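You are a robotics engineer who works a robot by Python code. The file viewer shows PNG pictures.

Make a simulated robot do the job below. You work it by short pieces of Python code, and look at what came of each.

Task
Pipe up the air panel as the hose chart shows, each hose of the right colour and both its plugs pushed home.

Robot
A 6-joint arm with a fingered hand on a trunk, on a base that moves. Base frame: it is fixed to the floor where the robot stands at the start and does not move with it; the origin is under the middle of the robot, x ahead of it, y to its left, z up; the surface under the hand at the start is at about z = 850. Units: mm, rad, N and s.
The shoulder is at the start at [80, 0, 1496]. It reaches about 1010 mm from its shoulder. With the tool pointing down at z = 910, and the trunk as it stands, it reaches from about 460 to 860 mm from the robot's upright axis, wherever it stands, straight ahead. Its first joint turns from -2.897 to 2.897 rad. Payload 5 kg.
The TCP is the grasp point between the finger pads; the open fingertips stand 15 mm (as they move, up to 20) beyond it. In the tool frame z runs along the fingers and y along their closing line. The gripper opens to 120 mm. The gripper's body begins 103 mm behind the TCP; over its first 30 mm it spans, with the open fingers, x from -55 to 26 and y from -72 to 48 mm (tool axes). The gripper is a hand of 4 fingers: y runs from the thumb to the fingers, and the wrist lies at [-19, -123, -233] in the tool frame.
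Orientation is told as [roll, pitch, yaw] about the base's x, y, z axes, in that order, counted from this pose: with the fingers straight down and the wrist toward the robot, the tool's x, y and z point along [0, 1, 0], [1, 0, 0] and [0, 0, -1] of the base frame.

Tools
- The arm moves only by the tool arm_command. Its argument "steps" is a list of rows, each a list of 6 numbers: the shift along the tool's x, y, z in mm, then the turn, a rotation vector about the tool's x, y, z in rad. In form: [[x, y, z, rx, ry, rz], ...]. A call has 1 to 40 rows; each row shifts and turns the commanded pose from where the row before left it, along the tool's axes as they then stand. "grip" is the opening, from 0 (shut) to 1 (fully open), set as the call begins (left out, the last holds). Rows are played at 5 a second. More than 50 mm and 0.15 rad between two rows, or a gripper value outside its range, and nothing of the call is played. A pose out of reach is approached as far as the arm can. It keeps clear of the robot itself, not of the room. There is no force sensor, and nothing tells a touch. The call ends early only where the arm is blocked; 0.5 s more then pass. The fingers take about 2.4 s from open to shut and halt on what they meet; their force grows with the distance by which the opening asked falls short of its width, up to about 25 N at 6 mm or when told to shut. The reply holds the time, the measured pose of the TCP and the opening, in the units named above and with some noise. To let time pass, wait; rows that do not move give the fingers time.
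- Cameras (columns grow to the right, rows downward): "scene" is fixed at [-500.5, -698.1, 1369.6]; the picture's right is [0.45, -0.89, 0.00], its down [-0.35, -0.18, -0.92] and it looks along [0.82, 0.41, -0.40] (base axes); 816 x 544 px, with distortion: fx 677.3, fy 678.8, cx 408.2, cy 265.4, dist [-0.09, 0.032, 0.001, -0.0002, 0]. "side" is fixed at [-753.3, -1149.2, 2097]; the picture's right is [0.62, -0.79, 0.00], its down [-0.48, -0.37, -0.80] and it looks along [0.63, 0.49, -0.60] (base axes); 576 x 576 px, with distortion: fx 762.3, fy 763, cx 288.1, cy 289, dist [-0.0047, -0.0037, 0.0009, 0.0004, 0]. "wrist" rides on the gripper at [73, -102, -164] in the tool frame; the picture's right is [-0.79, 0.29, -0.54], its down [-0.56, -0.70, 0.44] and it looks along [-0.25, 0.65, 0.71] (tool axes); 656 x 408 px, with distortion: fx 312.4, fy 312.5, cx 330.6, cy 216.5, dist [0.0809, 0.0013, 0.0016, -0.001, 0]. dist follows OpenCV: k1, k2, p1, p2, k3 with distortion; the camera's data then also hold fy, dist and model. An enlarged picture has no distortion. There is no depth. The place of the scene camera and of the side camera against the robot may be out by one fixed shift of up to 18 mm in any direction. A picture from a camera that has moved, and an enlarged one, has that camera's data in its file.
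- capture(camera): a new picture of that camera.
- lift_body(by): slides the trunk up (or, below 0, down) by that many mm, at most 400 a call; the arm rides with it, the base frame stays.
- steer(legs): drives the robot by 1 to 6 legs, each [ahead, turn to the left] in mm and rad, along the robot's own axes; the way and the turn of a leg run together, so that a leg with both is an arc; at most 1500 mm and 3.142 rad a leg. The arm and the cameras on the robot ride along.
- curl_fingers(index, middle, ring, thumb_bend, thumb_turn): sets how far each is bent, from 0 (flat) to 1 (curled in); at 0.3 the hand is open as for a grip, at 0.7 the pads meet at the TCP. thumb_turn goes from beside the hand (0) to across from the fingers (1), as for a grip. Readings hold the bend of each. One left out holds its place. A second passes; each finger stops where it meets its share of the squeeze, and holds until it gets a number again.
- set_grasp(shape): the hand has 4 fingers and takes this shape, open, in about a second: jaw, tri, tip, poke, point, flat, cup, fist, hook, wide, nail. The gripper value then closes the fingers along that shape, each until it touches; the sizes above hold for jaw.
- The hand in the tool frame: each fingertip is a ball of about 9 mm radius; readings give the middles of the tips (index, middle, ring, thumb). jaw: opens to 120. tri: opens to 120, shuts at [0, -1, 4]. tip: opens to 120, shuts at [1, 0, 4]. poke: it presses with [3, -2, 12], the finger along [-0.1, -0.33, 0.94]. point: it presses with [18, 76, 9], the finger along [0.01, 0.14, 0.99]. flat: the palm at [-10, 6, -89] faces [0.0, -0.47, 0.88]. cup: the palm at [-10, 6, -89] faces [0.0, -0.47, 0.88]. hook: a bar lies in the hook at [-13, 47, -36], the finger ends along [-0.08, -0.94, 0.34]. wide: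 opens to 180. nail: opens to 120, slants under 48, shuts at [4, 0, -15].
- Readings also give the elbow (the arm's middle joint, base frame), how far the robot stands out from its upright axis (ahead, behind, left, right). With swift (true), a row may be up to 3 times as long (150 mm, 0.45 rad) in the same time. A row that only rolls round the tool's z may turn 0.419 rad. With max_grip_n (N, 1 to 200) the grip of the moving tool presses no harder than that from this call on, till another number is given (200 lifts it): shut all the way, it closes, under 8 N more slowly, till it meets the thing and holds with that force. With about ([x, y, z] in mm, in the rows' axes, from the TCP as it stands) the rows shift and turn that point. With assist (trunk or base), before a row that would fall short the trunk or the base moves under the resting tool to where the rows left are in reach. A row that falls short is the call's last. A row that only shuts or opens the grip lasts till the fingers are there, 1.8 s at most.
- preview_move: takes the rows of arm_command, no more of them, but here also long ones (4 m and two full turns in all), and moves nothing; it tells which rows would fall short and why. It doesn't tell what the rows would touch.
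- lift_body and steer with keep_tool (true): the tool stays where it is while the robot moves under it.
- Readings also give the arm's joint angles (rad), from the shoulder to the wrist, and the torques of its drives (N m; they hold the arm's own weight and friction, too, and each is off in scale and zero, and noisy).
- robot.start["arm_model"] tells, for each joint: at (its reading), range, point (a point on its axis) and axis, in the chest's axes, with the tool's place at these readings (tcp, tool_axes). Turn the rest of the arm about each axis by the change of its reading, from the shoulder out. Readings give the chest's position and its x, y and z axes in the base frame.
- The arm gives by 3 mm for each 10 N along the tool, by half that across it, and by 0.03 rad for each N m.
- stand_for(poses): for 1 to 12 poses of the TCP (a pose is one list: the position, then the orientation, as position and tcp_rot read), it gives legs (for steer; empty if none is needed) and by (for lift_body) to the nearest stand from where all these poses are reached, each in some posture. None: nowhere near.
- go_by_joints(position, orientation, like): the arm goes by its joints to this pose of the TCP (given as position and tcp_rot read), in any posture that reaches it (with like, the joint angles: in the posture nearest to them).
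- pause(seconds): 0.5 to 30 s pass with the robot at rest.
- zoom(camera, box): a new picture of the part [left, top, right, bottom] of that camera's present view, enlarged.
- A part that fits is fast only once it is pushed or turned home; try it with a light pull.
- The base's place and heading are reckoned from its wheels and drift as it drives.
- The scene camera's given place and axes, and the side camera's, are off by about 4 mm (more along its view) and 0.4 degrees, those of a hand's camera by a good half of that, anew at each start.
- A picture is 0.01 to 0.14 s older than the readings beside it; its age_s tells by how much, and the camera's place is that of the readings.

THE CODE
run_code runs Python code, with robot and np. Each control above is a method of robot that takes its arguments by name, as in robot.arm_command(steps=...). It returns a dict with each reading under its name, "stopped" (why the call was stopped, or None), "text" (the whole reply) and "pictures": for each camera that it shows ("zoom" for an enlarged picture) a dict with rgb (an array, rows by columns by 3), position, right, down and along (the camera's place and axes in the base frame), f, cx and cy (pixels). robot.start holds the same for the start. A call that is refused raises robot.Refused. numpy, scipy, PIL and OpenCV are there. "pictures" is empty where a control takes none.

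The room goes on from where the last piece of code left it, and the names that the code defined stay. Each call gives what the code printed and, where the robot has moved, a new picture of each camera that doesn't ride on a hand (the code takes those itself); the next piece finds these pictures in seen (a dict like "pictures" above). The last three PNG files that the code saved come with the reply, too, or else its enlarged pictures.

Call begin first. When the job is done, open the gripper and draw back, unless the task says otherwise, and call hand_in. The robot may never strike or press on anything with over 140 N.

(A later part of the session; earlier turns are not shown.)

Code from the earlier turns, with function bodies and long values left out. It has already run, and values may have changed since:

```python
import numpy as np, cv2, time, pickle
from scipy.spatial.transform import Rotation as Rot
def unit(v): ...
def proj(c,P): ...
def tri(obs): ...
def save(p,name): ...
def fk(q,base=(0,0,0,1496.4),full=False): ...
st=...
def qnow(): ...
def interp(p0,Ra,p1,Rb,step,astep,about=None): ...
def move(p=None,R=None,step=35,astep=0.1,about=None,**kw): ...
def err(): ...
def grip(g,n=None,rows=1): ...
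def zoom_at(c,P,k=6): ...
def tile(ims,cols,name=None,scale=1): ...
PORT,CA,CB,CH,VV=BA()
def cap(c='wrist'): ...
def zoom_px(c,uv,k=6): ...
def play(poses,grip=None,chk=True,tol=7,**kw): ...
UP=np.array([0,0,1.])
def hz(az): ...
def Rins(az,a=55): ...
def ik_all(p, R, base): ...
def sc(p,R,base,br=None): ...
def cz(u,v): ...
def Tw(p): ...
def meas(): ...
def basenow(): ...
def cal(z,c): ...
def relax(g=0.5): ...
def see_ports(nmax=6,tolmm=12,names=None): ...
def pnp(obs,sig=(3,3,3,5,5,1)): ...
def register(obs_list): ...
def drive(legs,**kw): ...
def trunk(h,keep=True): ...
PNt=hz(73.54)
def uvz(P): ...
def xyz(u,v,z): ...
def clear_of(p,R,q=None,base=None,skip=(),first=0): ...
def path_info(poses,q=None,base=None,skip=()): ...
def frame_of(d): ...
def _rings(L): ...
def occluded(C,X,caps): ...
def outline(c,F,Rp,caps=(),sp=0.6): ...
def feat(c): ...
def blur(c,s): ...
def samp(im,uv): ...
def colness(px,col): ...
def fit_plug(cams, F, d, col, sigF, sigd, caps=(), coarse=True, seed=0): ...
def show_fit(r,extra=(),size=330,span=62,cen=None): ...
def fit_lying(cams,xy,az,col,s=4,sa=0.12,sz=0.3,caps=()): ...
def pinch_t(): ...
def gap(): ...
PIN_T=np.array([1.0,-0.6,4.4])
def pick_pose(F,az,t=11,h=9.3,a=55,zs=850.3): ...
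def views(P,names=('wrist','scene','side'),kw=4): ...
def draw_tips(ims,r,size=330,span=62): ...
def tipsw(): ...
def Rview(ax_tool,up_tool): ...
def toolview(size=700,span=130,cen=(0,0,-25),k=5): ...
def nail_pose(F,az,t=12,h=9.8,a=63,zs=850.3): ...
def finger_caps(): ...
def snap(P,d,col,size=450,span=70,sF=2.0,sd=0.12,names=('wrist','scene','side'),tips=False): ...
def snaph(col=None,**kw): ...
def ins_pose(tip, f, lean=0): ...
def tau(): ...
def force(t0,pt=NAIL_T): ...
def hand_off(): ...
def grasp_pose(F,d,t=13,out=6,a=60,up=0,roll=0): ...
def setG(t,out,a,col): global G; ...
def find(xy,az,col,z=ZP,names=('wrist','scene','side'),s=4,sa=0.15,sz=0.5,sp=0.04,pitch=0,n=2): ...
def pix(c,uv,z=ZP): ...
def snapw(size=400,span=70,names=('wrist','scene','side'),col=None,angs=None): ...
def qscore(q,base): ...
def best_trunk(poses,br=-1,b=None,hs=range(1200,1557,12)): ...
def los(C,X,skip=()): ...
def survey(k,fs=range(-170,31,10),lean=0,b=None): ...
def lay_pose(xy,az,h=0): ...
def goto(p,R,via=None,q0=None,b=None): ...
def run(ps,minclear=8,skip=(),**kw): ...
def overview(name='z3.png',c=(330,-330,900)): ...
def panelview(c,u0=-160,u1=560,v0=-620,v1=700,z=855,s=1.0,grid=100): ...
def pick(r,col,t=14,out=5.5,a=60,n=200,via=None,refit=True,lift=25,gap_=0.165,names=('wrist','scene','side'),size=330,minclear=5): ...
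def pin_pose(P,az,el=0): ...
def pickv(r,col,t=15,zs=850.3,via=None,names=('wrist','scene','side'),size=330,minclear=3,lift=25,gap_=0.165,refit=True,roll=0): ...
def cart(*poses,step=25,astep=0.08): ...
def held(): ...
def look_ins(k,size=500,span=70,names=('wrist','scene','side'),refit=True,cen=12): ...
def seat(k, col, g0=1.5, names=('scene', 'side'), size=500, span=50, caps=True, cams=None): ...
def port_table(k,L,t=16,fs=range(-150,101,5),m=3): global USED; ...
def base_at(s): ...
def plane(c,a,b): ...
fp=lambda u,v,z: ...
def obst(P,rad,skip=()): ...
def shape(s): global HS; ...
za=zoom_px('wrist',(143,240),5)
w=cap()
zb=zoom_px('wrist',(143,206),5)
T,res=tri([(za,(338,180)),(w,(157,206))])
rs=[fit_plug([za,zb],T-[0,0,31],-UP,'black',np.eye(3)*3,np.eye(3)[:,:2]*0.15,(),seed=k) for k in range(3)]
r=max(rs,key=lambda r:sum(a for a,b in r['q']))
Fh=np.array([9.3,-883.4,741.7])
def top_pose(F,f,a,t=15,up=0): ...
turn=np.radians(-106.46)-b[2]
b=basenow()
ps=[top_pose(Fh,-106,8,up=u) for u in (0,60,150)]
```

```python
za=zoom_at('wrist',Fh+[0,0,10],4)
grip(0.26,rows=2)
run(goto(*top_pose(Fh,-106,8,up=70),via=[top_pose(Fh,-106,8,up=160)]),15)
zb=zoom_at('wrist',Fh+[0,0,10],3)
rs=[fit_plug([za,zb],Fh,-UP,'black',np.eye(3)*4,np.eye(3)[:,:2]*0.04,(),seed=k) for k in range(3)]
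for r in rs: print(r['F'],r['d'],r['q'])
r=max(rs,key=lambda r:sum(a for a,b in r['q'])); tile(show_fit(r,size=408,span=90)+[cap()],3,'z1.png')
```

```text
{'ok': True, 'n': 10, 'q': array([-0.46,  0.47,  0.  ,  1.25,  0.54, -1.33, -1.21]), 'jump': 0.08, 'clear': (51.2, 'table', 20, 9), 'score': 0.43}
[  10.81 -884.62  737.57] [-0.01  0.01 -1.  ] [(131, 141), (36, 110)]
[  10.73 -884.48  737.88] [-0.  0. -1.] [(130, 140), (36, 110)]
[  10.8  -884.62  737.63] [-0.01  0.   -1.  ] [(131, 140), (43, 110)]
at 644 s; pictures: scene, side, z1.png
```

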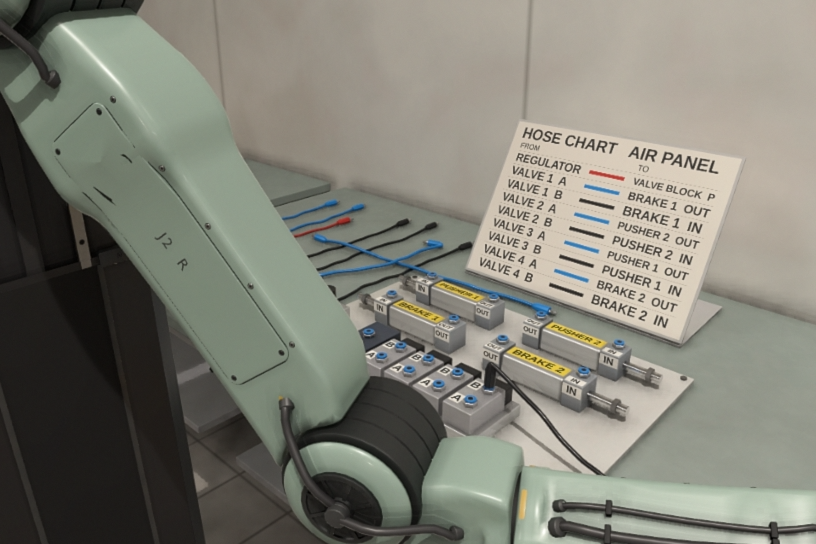

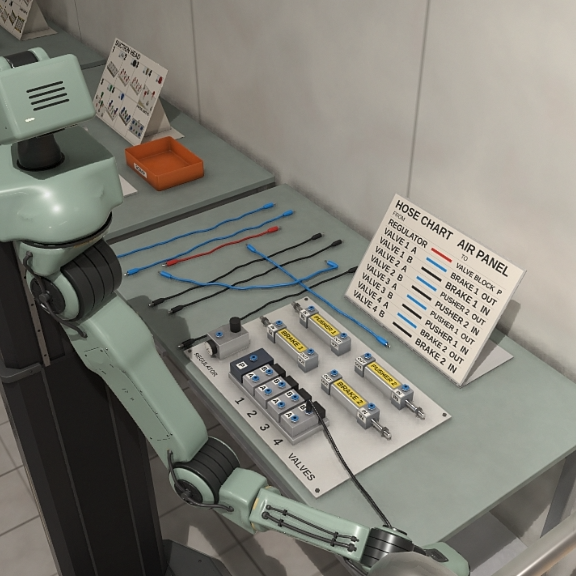

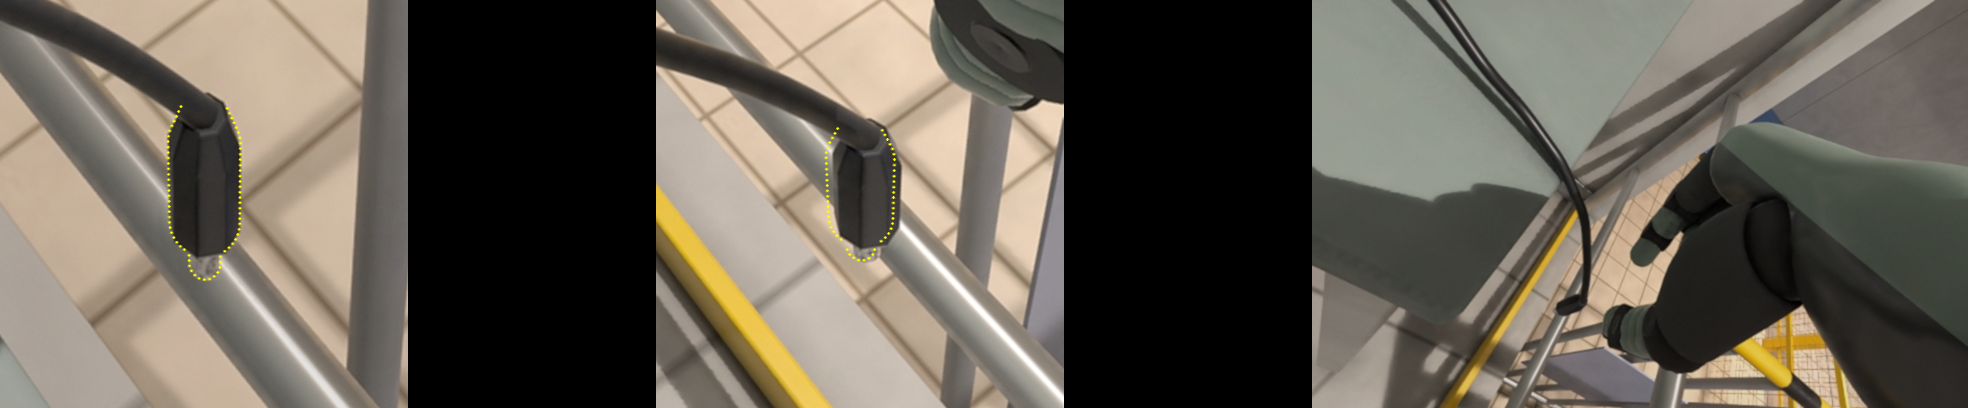

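```python
cams=[zb]
for f in (-165,-135):
    p,R=top_pose(Fh,f,8,up=90); run(interp(st.p,st.R,p,R,30,0.12),15); cams.append(zoom_at('wrist',Fh+[0,0,10],3))
def multi_fit(cams,F,d,col,s=4,sd=0.03):
    # fit in each view alone, then meet the rays through the plug's middle
    obs=[]; rr=[]
    for c in cams:
        a=unit(F-c['position']); Fr=frame_of(a); rs=[fit_plug([c],F,d,col,Fr*[s,s,0.5],frame_of(d)[:,:2]*sd,(),seed=k) for k in range(2)]
        r=max(rs,key=lambda r:r['q'][0][0]); obs.append((c,proj(c,r['F']-12*r['d']))); rr.append(r)
    P,res=tri(obs); print('mid',P,'res',res,[r['q'][0] for r in rr]); return P+12*d,rr
F2,rr=multi_fit(cams+[za],np.array([10.5,-884.5,738.5]),-UP,'black')
print(F2); tile([show_fit(r,size=350,span=80)[0] for r in rr],4,'z1.png')
```

```text
{'ok': True, 'n': 9, 'q': array([-0.66,  0.34,  0.  ,  1.5 , -0.18, -1.21,  0.06]), 'jump': 0.15, 'clear': (37.0, 'table', 3, 8), 'score': 0.4}
{'ok': True, 'n': 5, 'q': array([-0.54,  0.36,  0.  ,  1.47,  0.23, -1.22, -0.6 ]), 'jump': 0.13, 'clear': (38.4, 'table', 3, 0), 'score': 0.42}
mid [  11.49 -886.93  745.28] res [0.64 0.67 0.75 0.85] [(102, 110), (77, 105), (93, 110), (134, 140)]
[  11.49 -886.93  733.28]
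at 648 s; pictures: scene, side, z1.png
```

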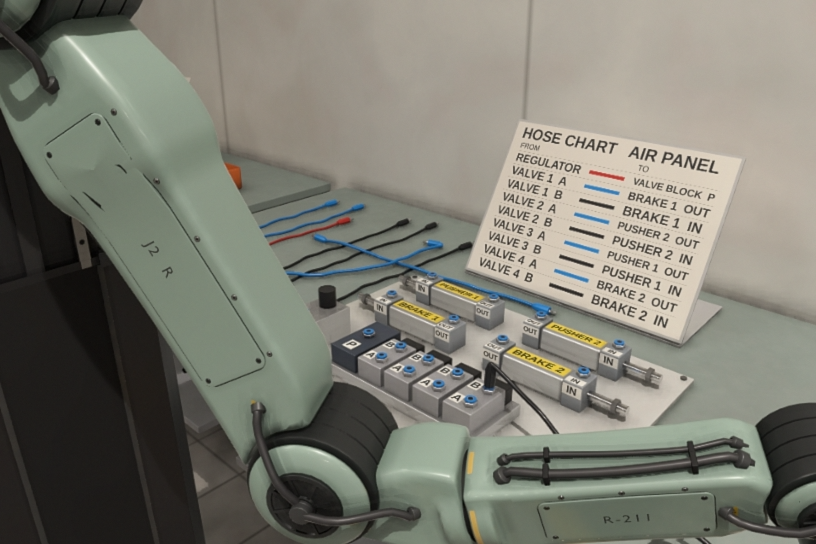

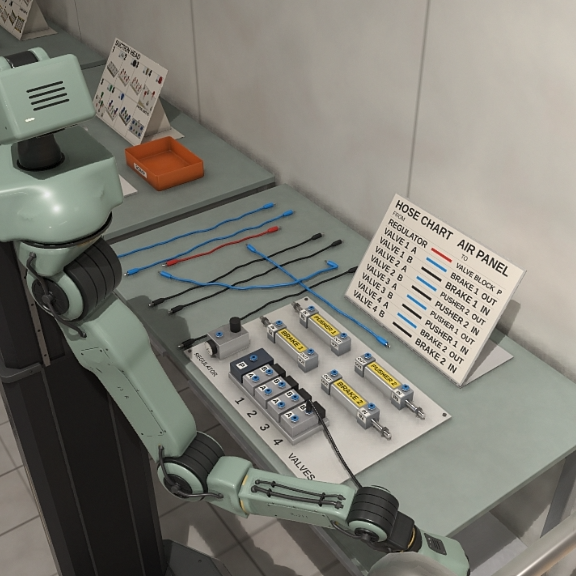

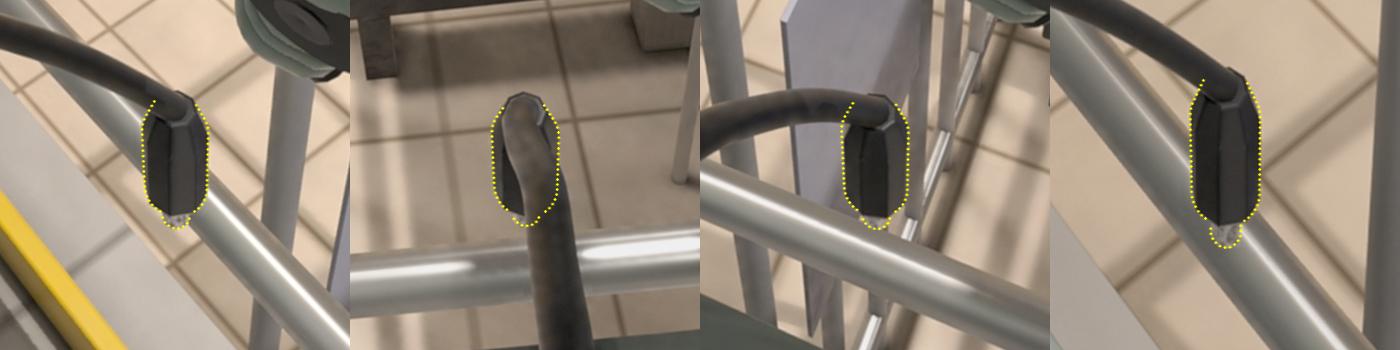

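```python
Fh=F2+[0,0,0.5]
run(interp(st.p,st.R,*top_pose(Fh,-106,8,up=70),30,0.12),15)
move(*top_pose(Fh,-106,8,up=20),step=15); relax(0.5); move(*top_pose(Fh,-106,8),step=7)
z=zoom_at('wrist',Fh+[0,0,10],2.5); a=unit(Fh-z['position'])
r=fit_plug([z],Fh,-UP,'black',frame_of(a)*[3,3,0.5],np.eye(3)[:,:2]*0.05,finger_caps()); p,R=meas(); print(r['F'],r['d'],r['q'],R.T@(r['F']+[0,0,15]-p),st.r['fingertips'])
tile(draw_tips(show_fit(r,size=500,span=90),r,500,90)+[cap()],2,'z1.png')
```

```text
{'ok': True, 'n': 5, 'q': array([-0.46,  0.48,  0.  ,  1.21,  0.54, -1.3 , -1.22]), 'jump': 0.13, 'clear': (46.7, 'table', 3, 0), 'score': 0.45}
[  11.11 -886.92  733.79] [-0.01  0.   -1.  ] [(122, 122)] [-0.08 -0.95  4.87] [[1.2, 25.1, 5.0], [-11.3, -3.9, -54.4], [-33.6, -7.9, -66.8], [0.2, -26.6, 3.8]]
at 652 s; pictures: scene, side, z1.png
```

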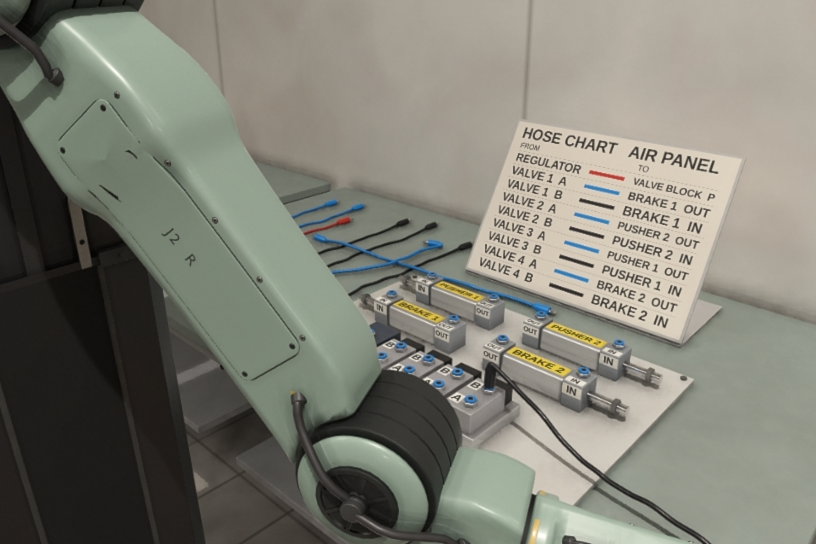

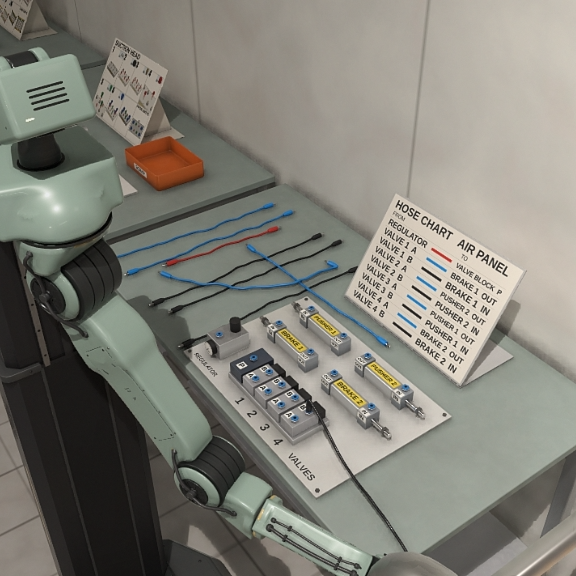

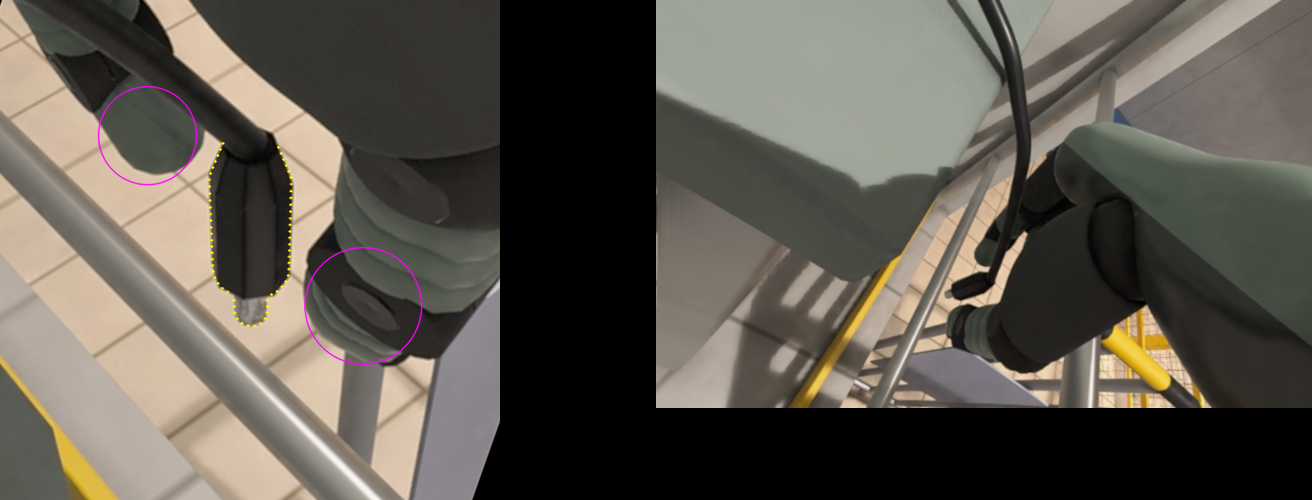

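```python
grip(0,n=5,rows=10); print(st.r['gripper_width'],st.r['fingertips'])
z1=zoom_at('wrist',Fh+[0,0,10],2.5)
grip(0,n=200,rows=5); print(st.r['gripper_width'],st.r['fingertips'])
move(st.p+[0,0,15]+5*PNt,step=8)
p,R=meas(); Fe=Fh+[0,0,15]+5*PNt
z=zoom_at('wrist',Fe+[0,0,10],2.5); a=unit(Fe-z['position'])
r=fit_plug([z],Fe,-UP,'black',frame_of(a)*[2,2,0.5],np.eye(3)[:,:2]*0.1,finger_caps()); G=dict(F=R.T@(r['F']-p),d=R.T@r['d'],col='black'); print(G,r['d'],r['q'],st.r['gripper_width'])
tile([z1]+draw_tips(show_fit(r,size=500,span=90),r,500,90),2,'z1.png')
```

```text
4.7 [[1.8, 14.5, 5.2], [-10.6, -3.5, -67.8], [-33.1, -5.5, -76.2], [0.2, -13.2, 3.7]]
5.3 [[3.6, 12.5, 5.0], [-11.1, -2.6, -69.2], [-33.0, -4.7, -78.7], [-0.7, -12.2, 3.4]]
{'F': array([ 1.8 , -1.04, 18.99]), 'd': array([ 0.11, -0.08,  0.99]), 'col': 'black'} [-0.08 -0.   -1.  ] [(70, 70)] 5.3
at 657 s; pictures: scene, side, z1.png
```

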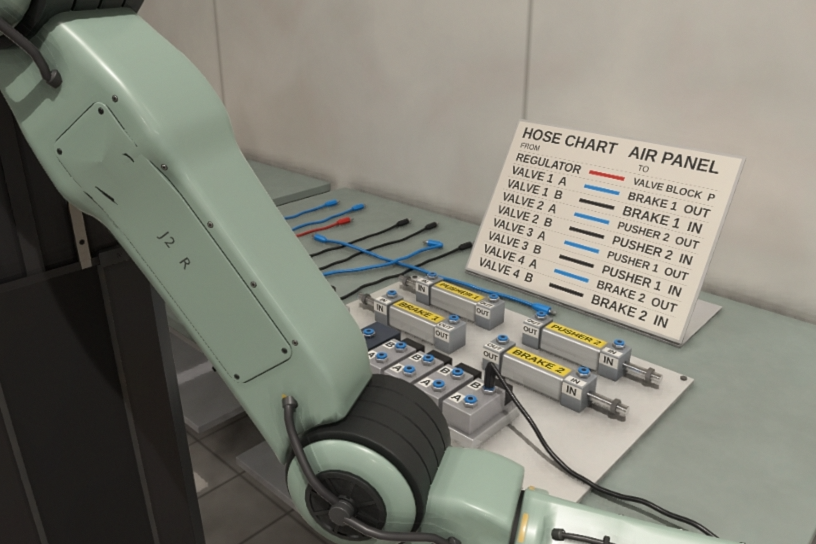

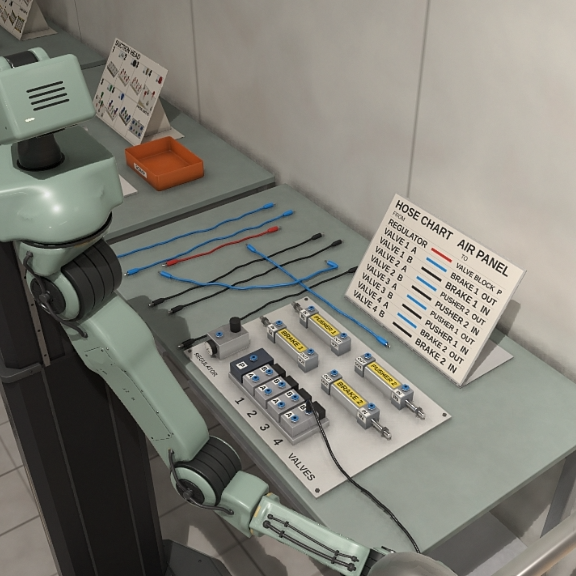

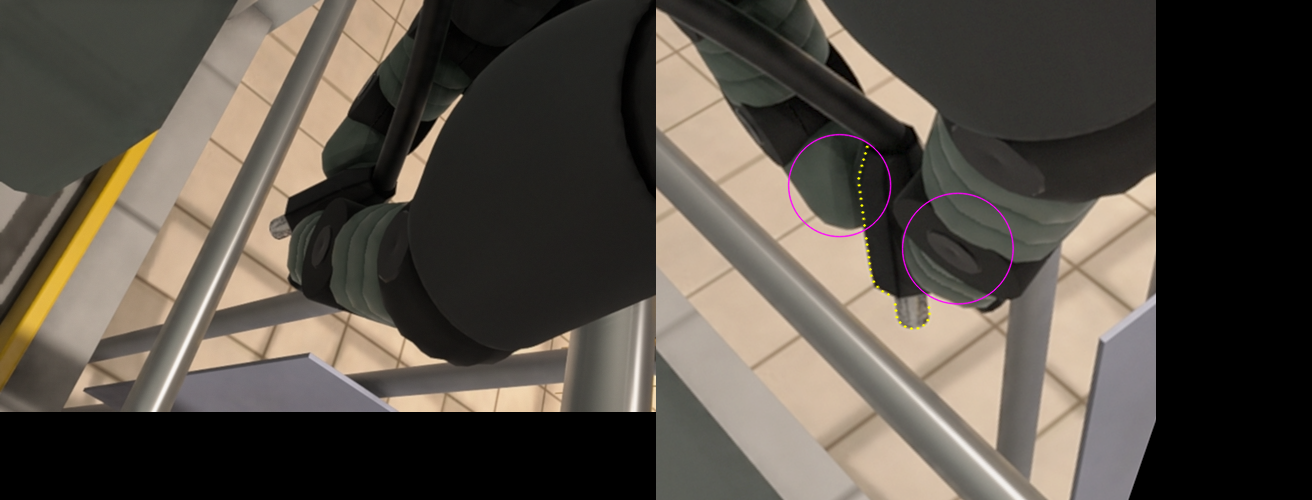

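```python
src='''
def up_pose(tip,f,d=None):
    # held plug upright, its pin's tip at 'tip'; tool x points horizontally to azimuth f+180
    d=unit(G['d']); R=Rot.align_vectors([-UP,-hz(f)],[d,unit(np.cross([0,1,0],d))],weights=[1e3,1])[0].as_matrix()
    return np.asarray(tip,float)-R@(G['F']+14.1*d),R
def top_pose(F,f,a,t=15,up=0): R=Rins(f,a); return np.asarray(F,float)+[0,0,t+up]-R@PIN_T,R
def multi_fit(cams,F,d,col,s=4,sd=0.03):
    obs=[]; rr=[]
    for c in cams:
        a=unit(F-c['position']); Fr=frame_of(a); rs=[fit_plug([c],F,d,col,Fr*[s,s,0.5],frame_of(d)[:,:2]*sd,(),seed=k) for k in range(2)]
        r=max(rs,key=lambda r:r['q'][0][0]); obs.append((c,proj(c,r['F']-12*r['d']))); rr.append(r)
    P,res=tri(obs); print('mid',P,'res',res,[r['q'][0] for r in rr]); return P+12*d,rr
'''
exec(src); open('libK.py','w').write(src)
run(cart(up_pose(xyz(-10,-578,820),-106),up_pose(xyz(0,-550,900),-106),step=20),10); held(); print(st.r['gripper_width'])
trunk(1550)
run(cart(up_pose(xyz(130,-480,960),-95),up_pose(xyz(185,-340,965),-85),step=20),10); held(); print(st.r['gripper_width'])
overview(c=(230,-620,900))
```

```text
{'ok': True, 'n': 10, 'q': array([-0.48,  0.43,  0.  ,  1.59,  0.59, -1.55, -1.02]), 'jump': 0.06, 'clear': (34.6, 'table', 7, 0), 'score': 0.42}
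5.3
{'ok': True, 'n': 17, 'q': array([-0.95,  0.39,  0.  ,  1.4 ,  0.56, -1.31, -1.06]), 'jump': 0.03, 'clear': (76.8, 'table', 1, 0), 'score': 0.61}
5.3
at 667 s; pictures: scene, side, z3.png
```

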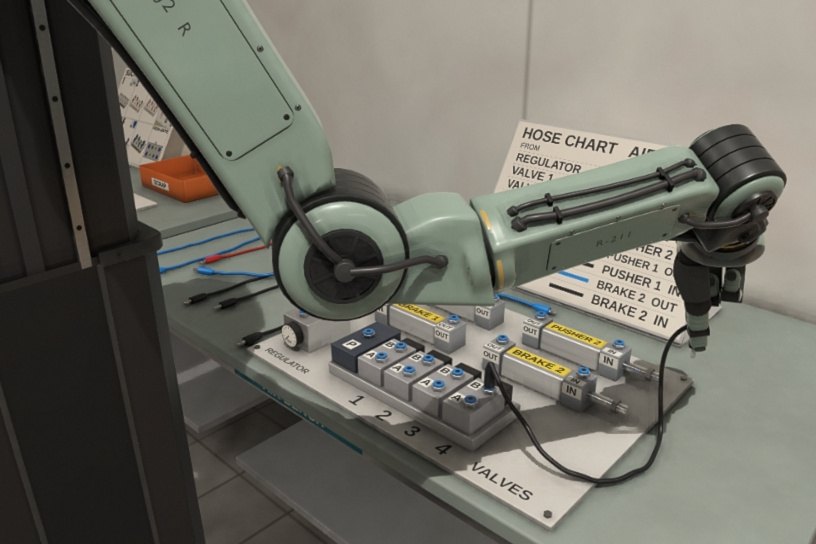

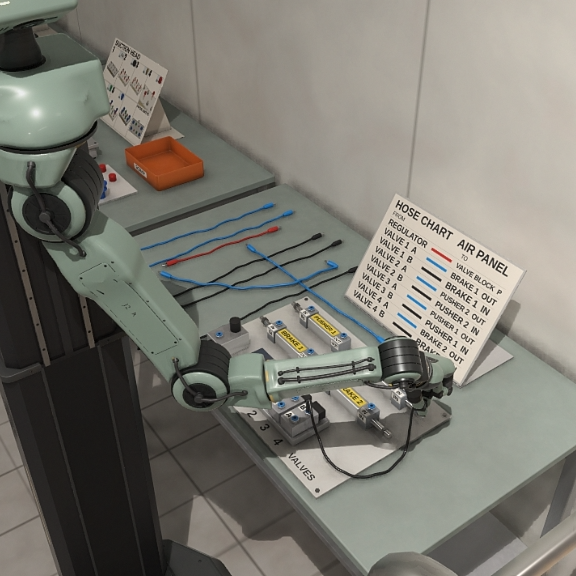

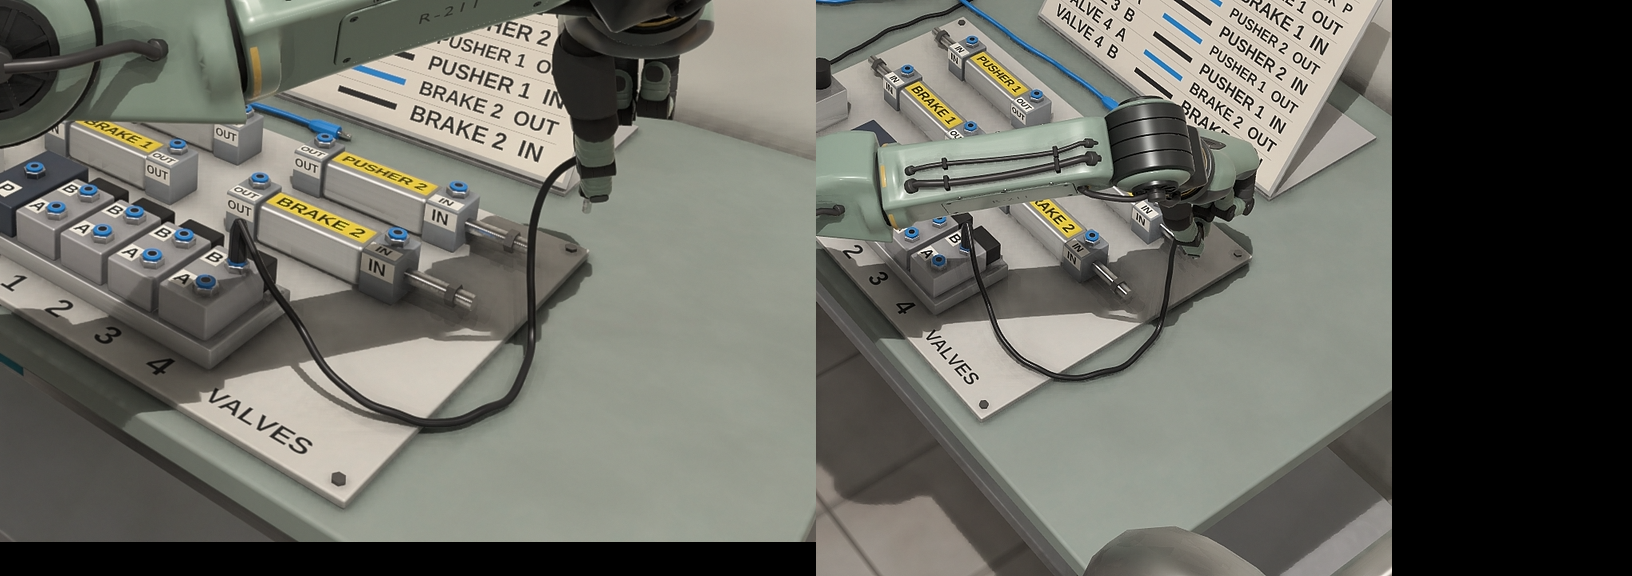

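```python
run(cart(up_pose(PORT['B2IN']+[0,0,60],-55),step=20),10); held()
obs=see_ports(tolmm=15); print([o[0] for o in obs])
if len(obs)>=2: register([obs])
move(*up_pose(PORT['B2IN']+[0,0,25],-50),about=G['F'])
r,ims=look_ins('B2IN',span=100,cen=25); tile(ims,3,'z2.png'); print(G['F'],G['d'])
save(cap(),'z1.png')
```

```text
{'ok': True, 'n': 7, 'q': array([-1.08,  0.33,  0.  ,  1.5 ,  0.69, -1.57, -1.35]), 'jump': 0.05, 'clear': (78.9, 'B2IN', 1, 6), 'score': 0.41}
['3B', 'P1IN', 'P2OUT', 'B2IN', 'B1OUT', '1B']
reg [ 281.24 -569.34 1001.2 ] [-1.23  1.83  0.05  0.1   1.46 -0.43] 0.32
T [-0.1   4.54  0.  ] 6.0
tip-port [ 1.88 -6.85 25.52] d [ 0.11 -0.12 -0.99] [(40, 67), (54, 97), (16, 35)] {'t': 33.5, 'out': 2.4, 'a': -2.8, 'yaw': -4.6} w 5.2
[-0.29 -3.63 17.73] [-0.05 -0.08  1.  ]
at 674 s; pictures: scene, side, z2.png, z1.png
```

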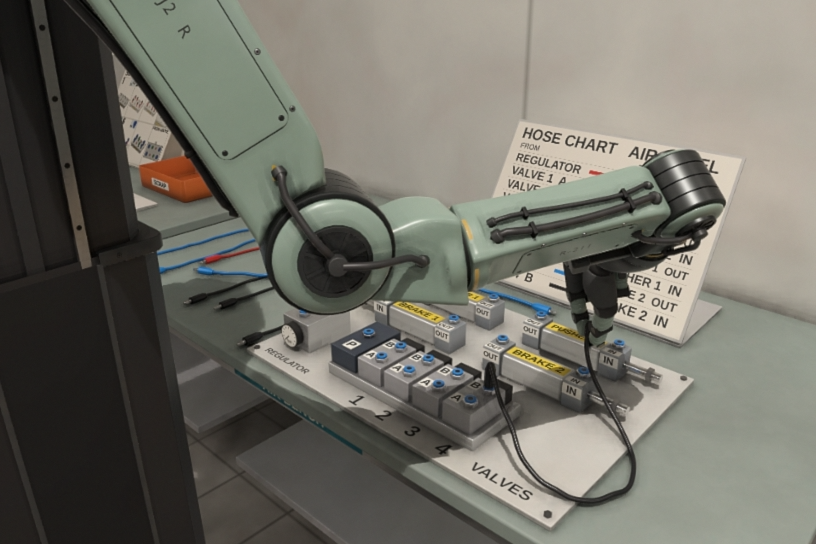

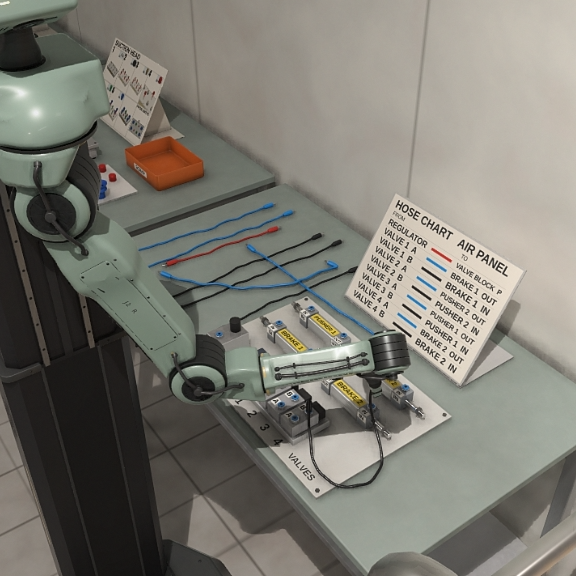

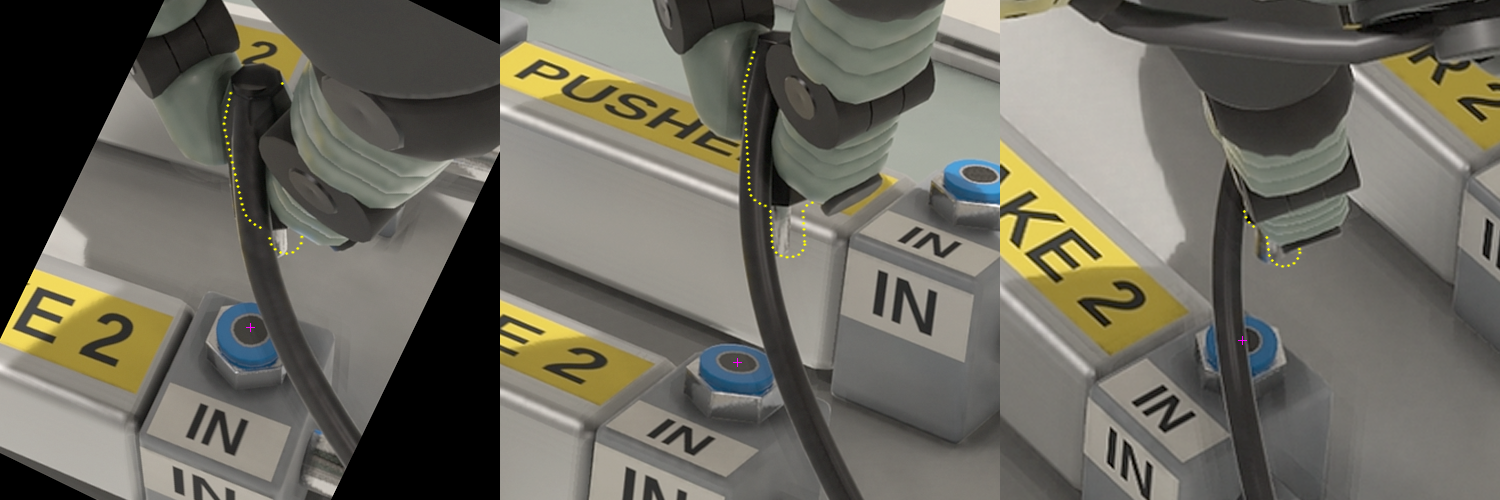

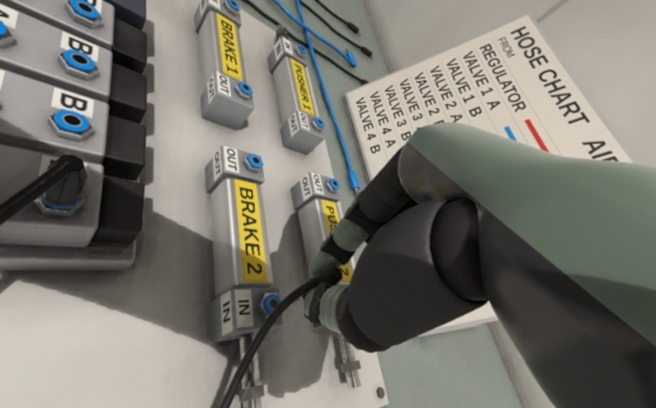

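```python
G['d']=unit([0.0,-0.06,1]); G['F']=np.array([1.2,-2,18.5])
ps=cart(up_pose(PORT['B2IN']+[0,0,25],-5)); run(ps,5); held()
r,ims=look_ins('B2IN',span=100,cen=25); tile(ims,3,'z2.png'); print(G['F'],G['d'],st.r['fingertips'])
```

```text
{'ok': True, 'n': 11, 'q': array([-1.15,  0.79,  0.  ,  0.6 ,  0.57, -1.81, -2.19]), 'jump': 0.11, 'clear': (43.7, 'B2IN', 1, 10), 'score': 0.16}
tip-port [ 1.56 -1.56 24.33] d [ 0.01  0.05 -1.  ] [(49, 68), (61, 102), (38, 89)] {'t': 34.2, 'out': 1.7, 'a': -0.1, 'yaw': -0.4} w 5.2
[ 1.96 -3.02 18.47] [-0.   -0.01  1.  ] [[3.6, 12.5, 5.0], [-11.1, -2.6, -69.2], [-33.0, -4.7, -78.7], [-2.8, -11.7, 3.1]]
at 676 s; pictures: scene, side, z2.png
```

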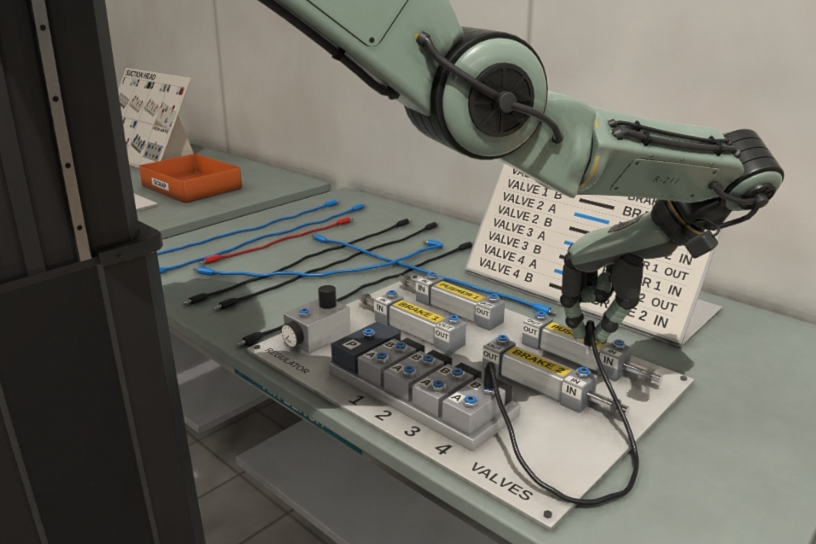

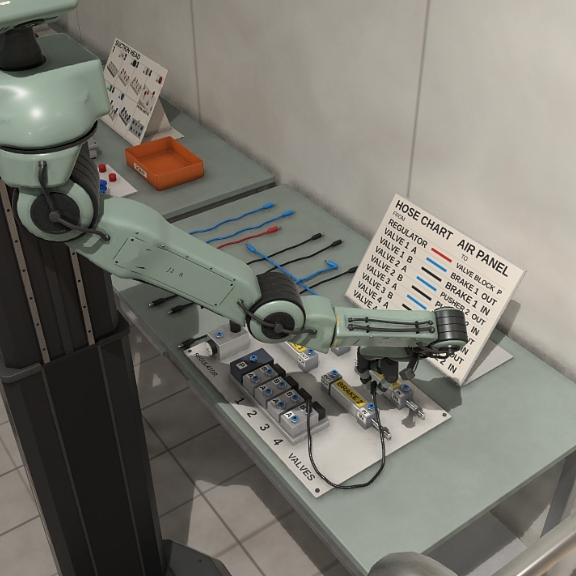

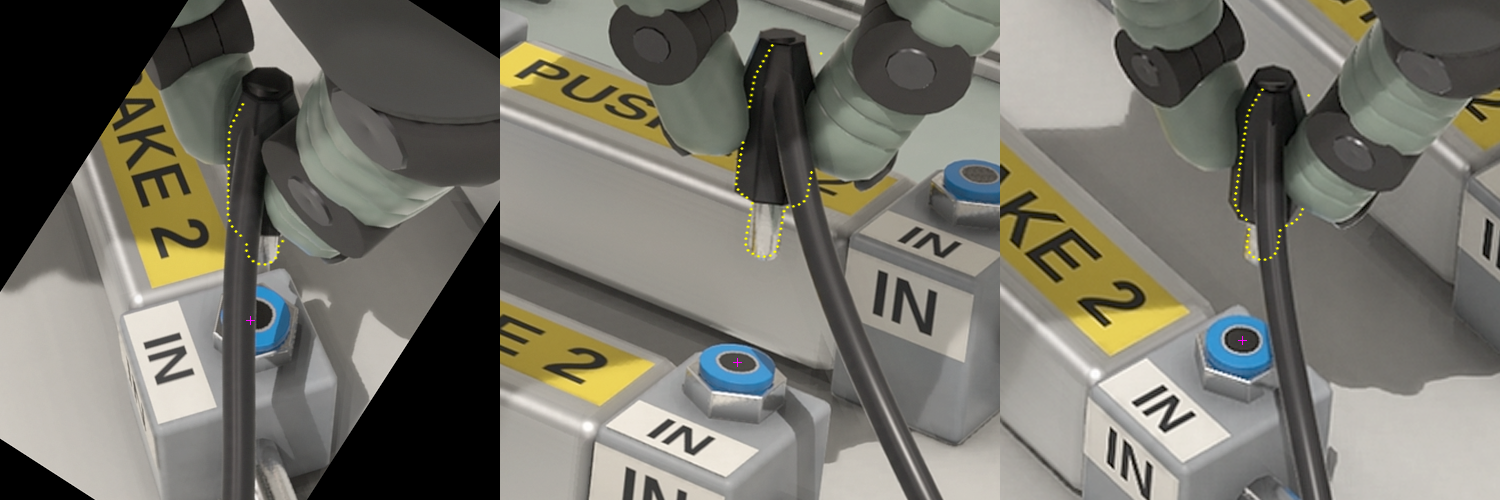

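```python
r,ims=look_ins('B2IN',span=90,cen=35,names=('scene','side'),size=400)
move(*up_pose(PORT['B2IN']+[0,0,5],-5),step=7,about=G['F']); held()
r,ims2=look_ins('B2IN',span=70,cen=20,names=('scene','side'),size=400); tile(ims+ims2,4,'z2.png'); print(G['F'],G['d'],st.r['fingertips'])
save(zoom_at('wrist',PORT['B2IN']+[0,0,8],5),'z1.png')
```

```text
tip-port [-0.01 -1.57 25.13] d [-0.01  0.08 -1.  ] [(60, 112), (46, 90)] {'t': 33.3, 'out': 1.3, 'a': 1.3, 'yaw': 0.8} w 5.2
tip-port [2.23 1.69 5.55] d [ 0.12  0.07 -0.99] [(68, 100), (51, 78)] {'t': 32.4, 'out': -1.1, 'a': -5.5, 'yaw': 5.5} w 5.2
[ 1.67 -1.86 16.83] [-0.1   0.1   0.99] [[3.6, 12.5, 5.0], [-11.1, -2.6, -69.2], [-33.0, -4.7, -78.7], [-2.8, -11.7, 3.1]]
at 677 s; pictures: scene, side, z2.png, z1.png
```

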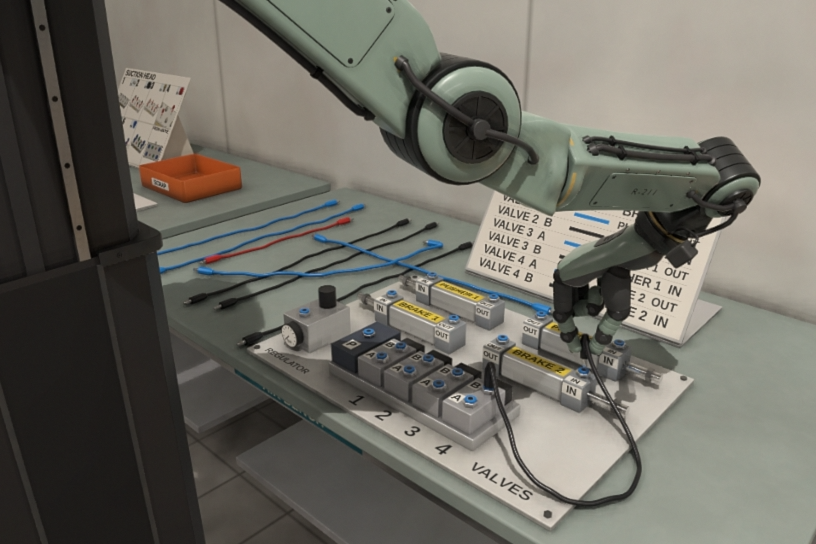

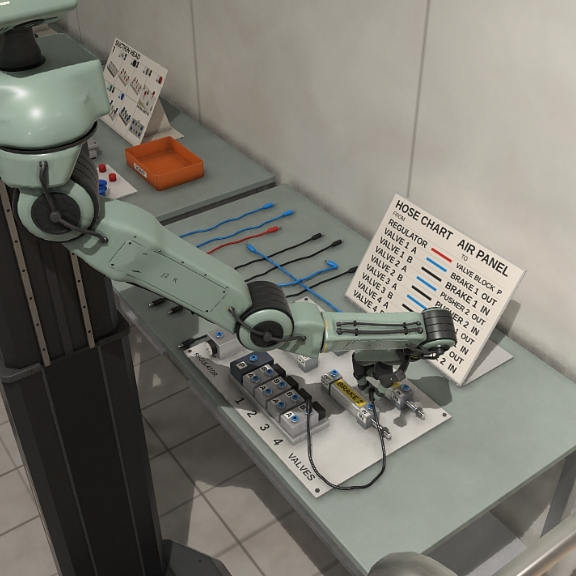

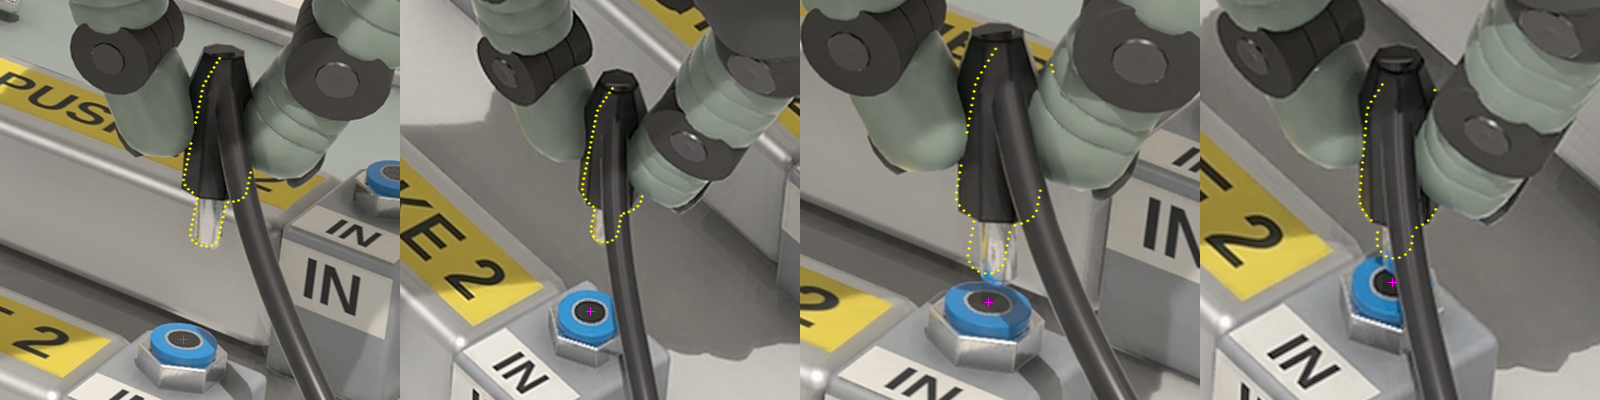

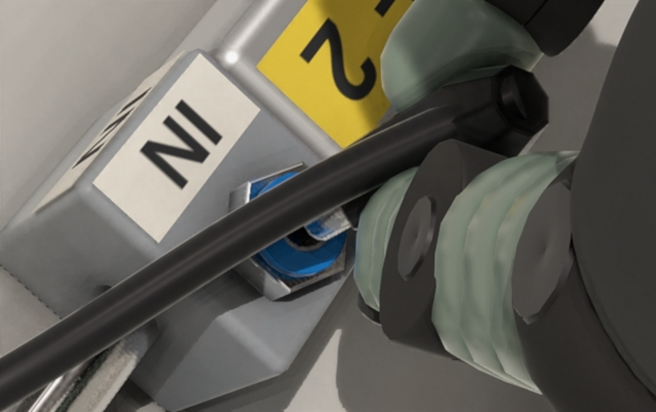

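```python
src='''
def untile(c,xy,size,span,C):
    k=c['f']/np.linalg.norm(C-c['position']); s=size/(span*k); u0=proj(c,C); a=0
    if c['cam']=='wrist': e=proj(c,C+UP)-u0; a=np.arctan2(e[0],-e[1])
    A=s*np.array([[np.cos(a),np.sin(a)],[-np.sin(a),np.cos(a)]]); return np.linalg.solve(A,np.asarray(xy,float)-size/2)+u0
def raw_views(cams,C,size=600,span=60,marks=()):
    ims=show_fit(dict(F=np.array([0,0,9e3]),d=-UP,cams=cams,caps=()),marks,size=size,span=span,cen=C)
    for im in ims:
        for x in range(0,size,50):
            cv2.line(im,(x,0),(x,6),(255,255,0),1); cv2.line(im,(0,x),(6,x),(255,255,0),1)
    return ims
'''
exec(src); open('libL.py','w').write(src)
cams=r['cams']+[zoom_at('wrist',PORT['B2IN']+[0,0,20],4)]
C=PORT['B2IN']+[0,0,22]
tile(raw_views(cams,C,marks=[PORT['B2IN']+[0,0,h] for h in (0,5,19,50)]),3,'z2.png')
```

```text
at 677 s; pictures: z2.png
```

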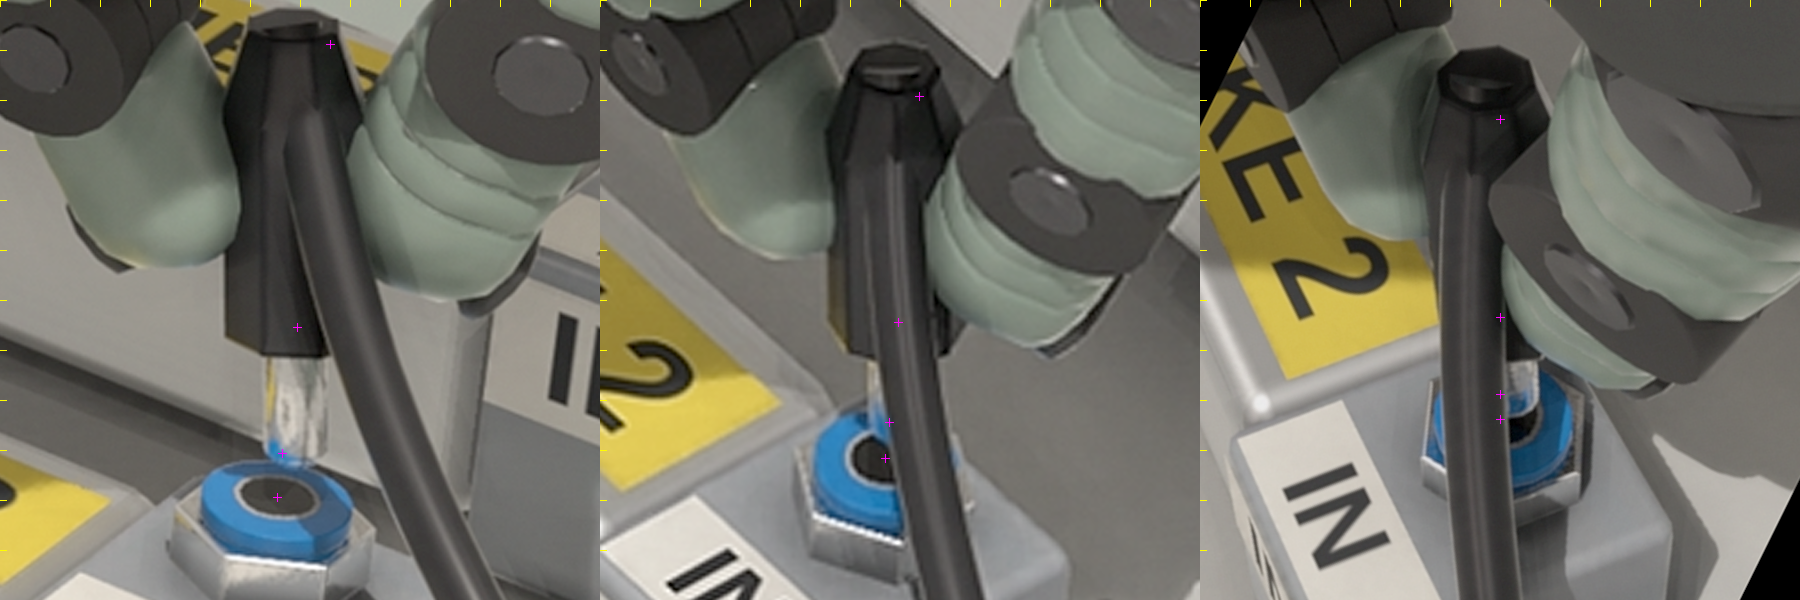

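```python
U=lambda i,xy:(cams[i],untile(cams[i],xy,600,60,C))
tl,e1=tri([U(0,(294,24)),U(1,(292,70)),U(2,(280,68))]); tp,e2=tri([U(0,(296,456)),U(1,(298,421)),U(2,(303,392))])
d=unit(tp-tl); print(tp-PORT['B2IN'],e2,tl-PORT['B2IN'],e1,np.linalg.norm(tp-tl),d)
p,R=meas(); mid=(tp+tl)/2; F=mid+d*(45.1/2-14.1); G['F']=R.T@(F-p); G['d']=R.T@d; print(G['F'],G['d'],err())
e=err()
p1,R1=up_pose(PORT['B2IN']+[0,0,3.5]-e[:3],-8); print(path_info(cart((p1,R1)),skip=('B2IN',)))
play(cart((p1,R1)))
cams=views(PORT['B2IN']+[0,0,20],('scene','side','wrist')); C=PORT['B2IN']+[0,0,22]
tile(raw_views(cams,C,marks=[PORT['B2IN']+[0,0,h] for h in (0,3.5,17.6,48.6)]),3,'z2.png')
```

```text
[ 0.18 -0.83  5.31] [0.64 0.19 0.6 ] [ 1.64  4.21 50.49] [0.38 0.6  0.89] 45.476477754116246 [-0.03 -0.11 -0.99]
[ 1.51 -1.81 16.83] [ 0.05 -0.1   0.99] [-1.13 -0.7  -0.44 -1.52  0.17 -2.54]
{'ok': True, 'n': 2, 'q': array([-1.12,  0.79,  0.  ,  0.51,  0.62, -1.72, -2.23]), 'margin': 0.26, 'jump': 0.11, 'clear': (27.3, 'box10', 1, 1), 'sing': 1.72, 'score': 0.16}
at 678 s; pictures: scene, side, z2.png
```

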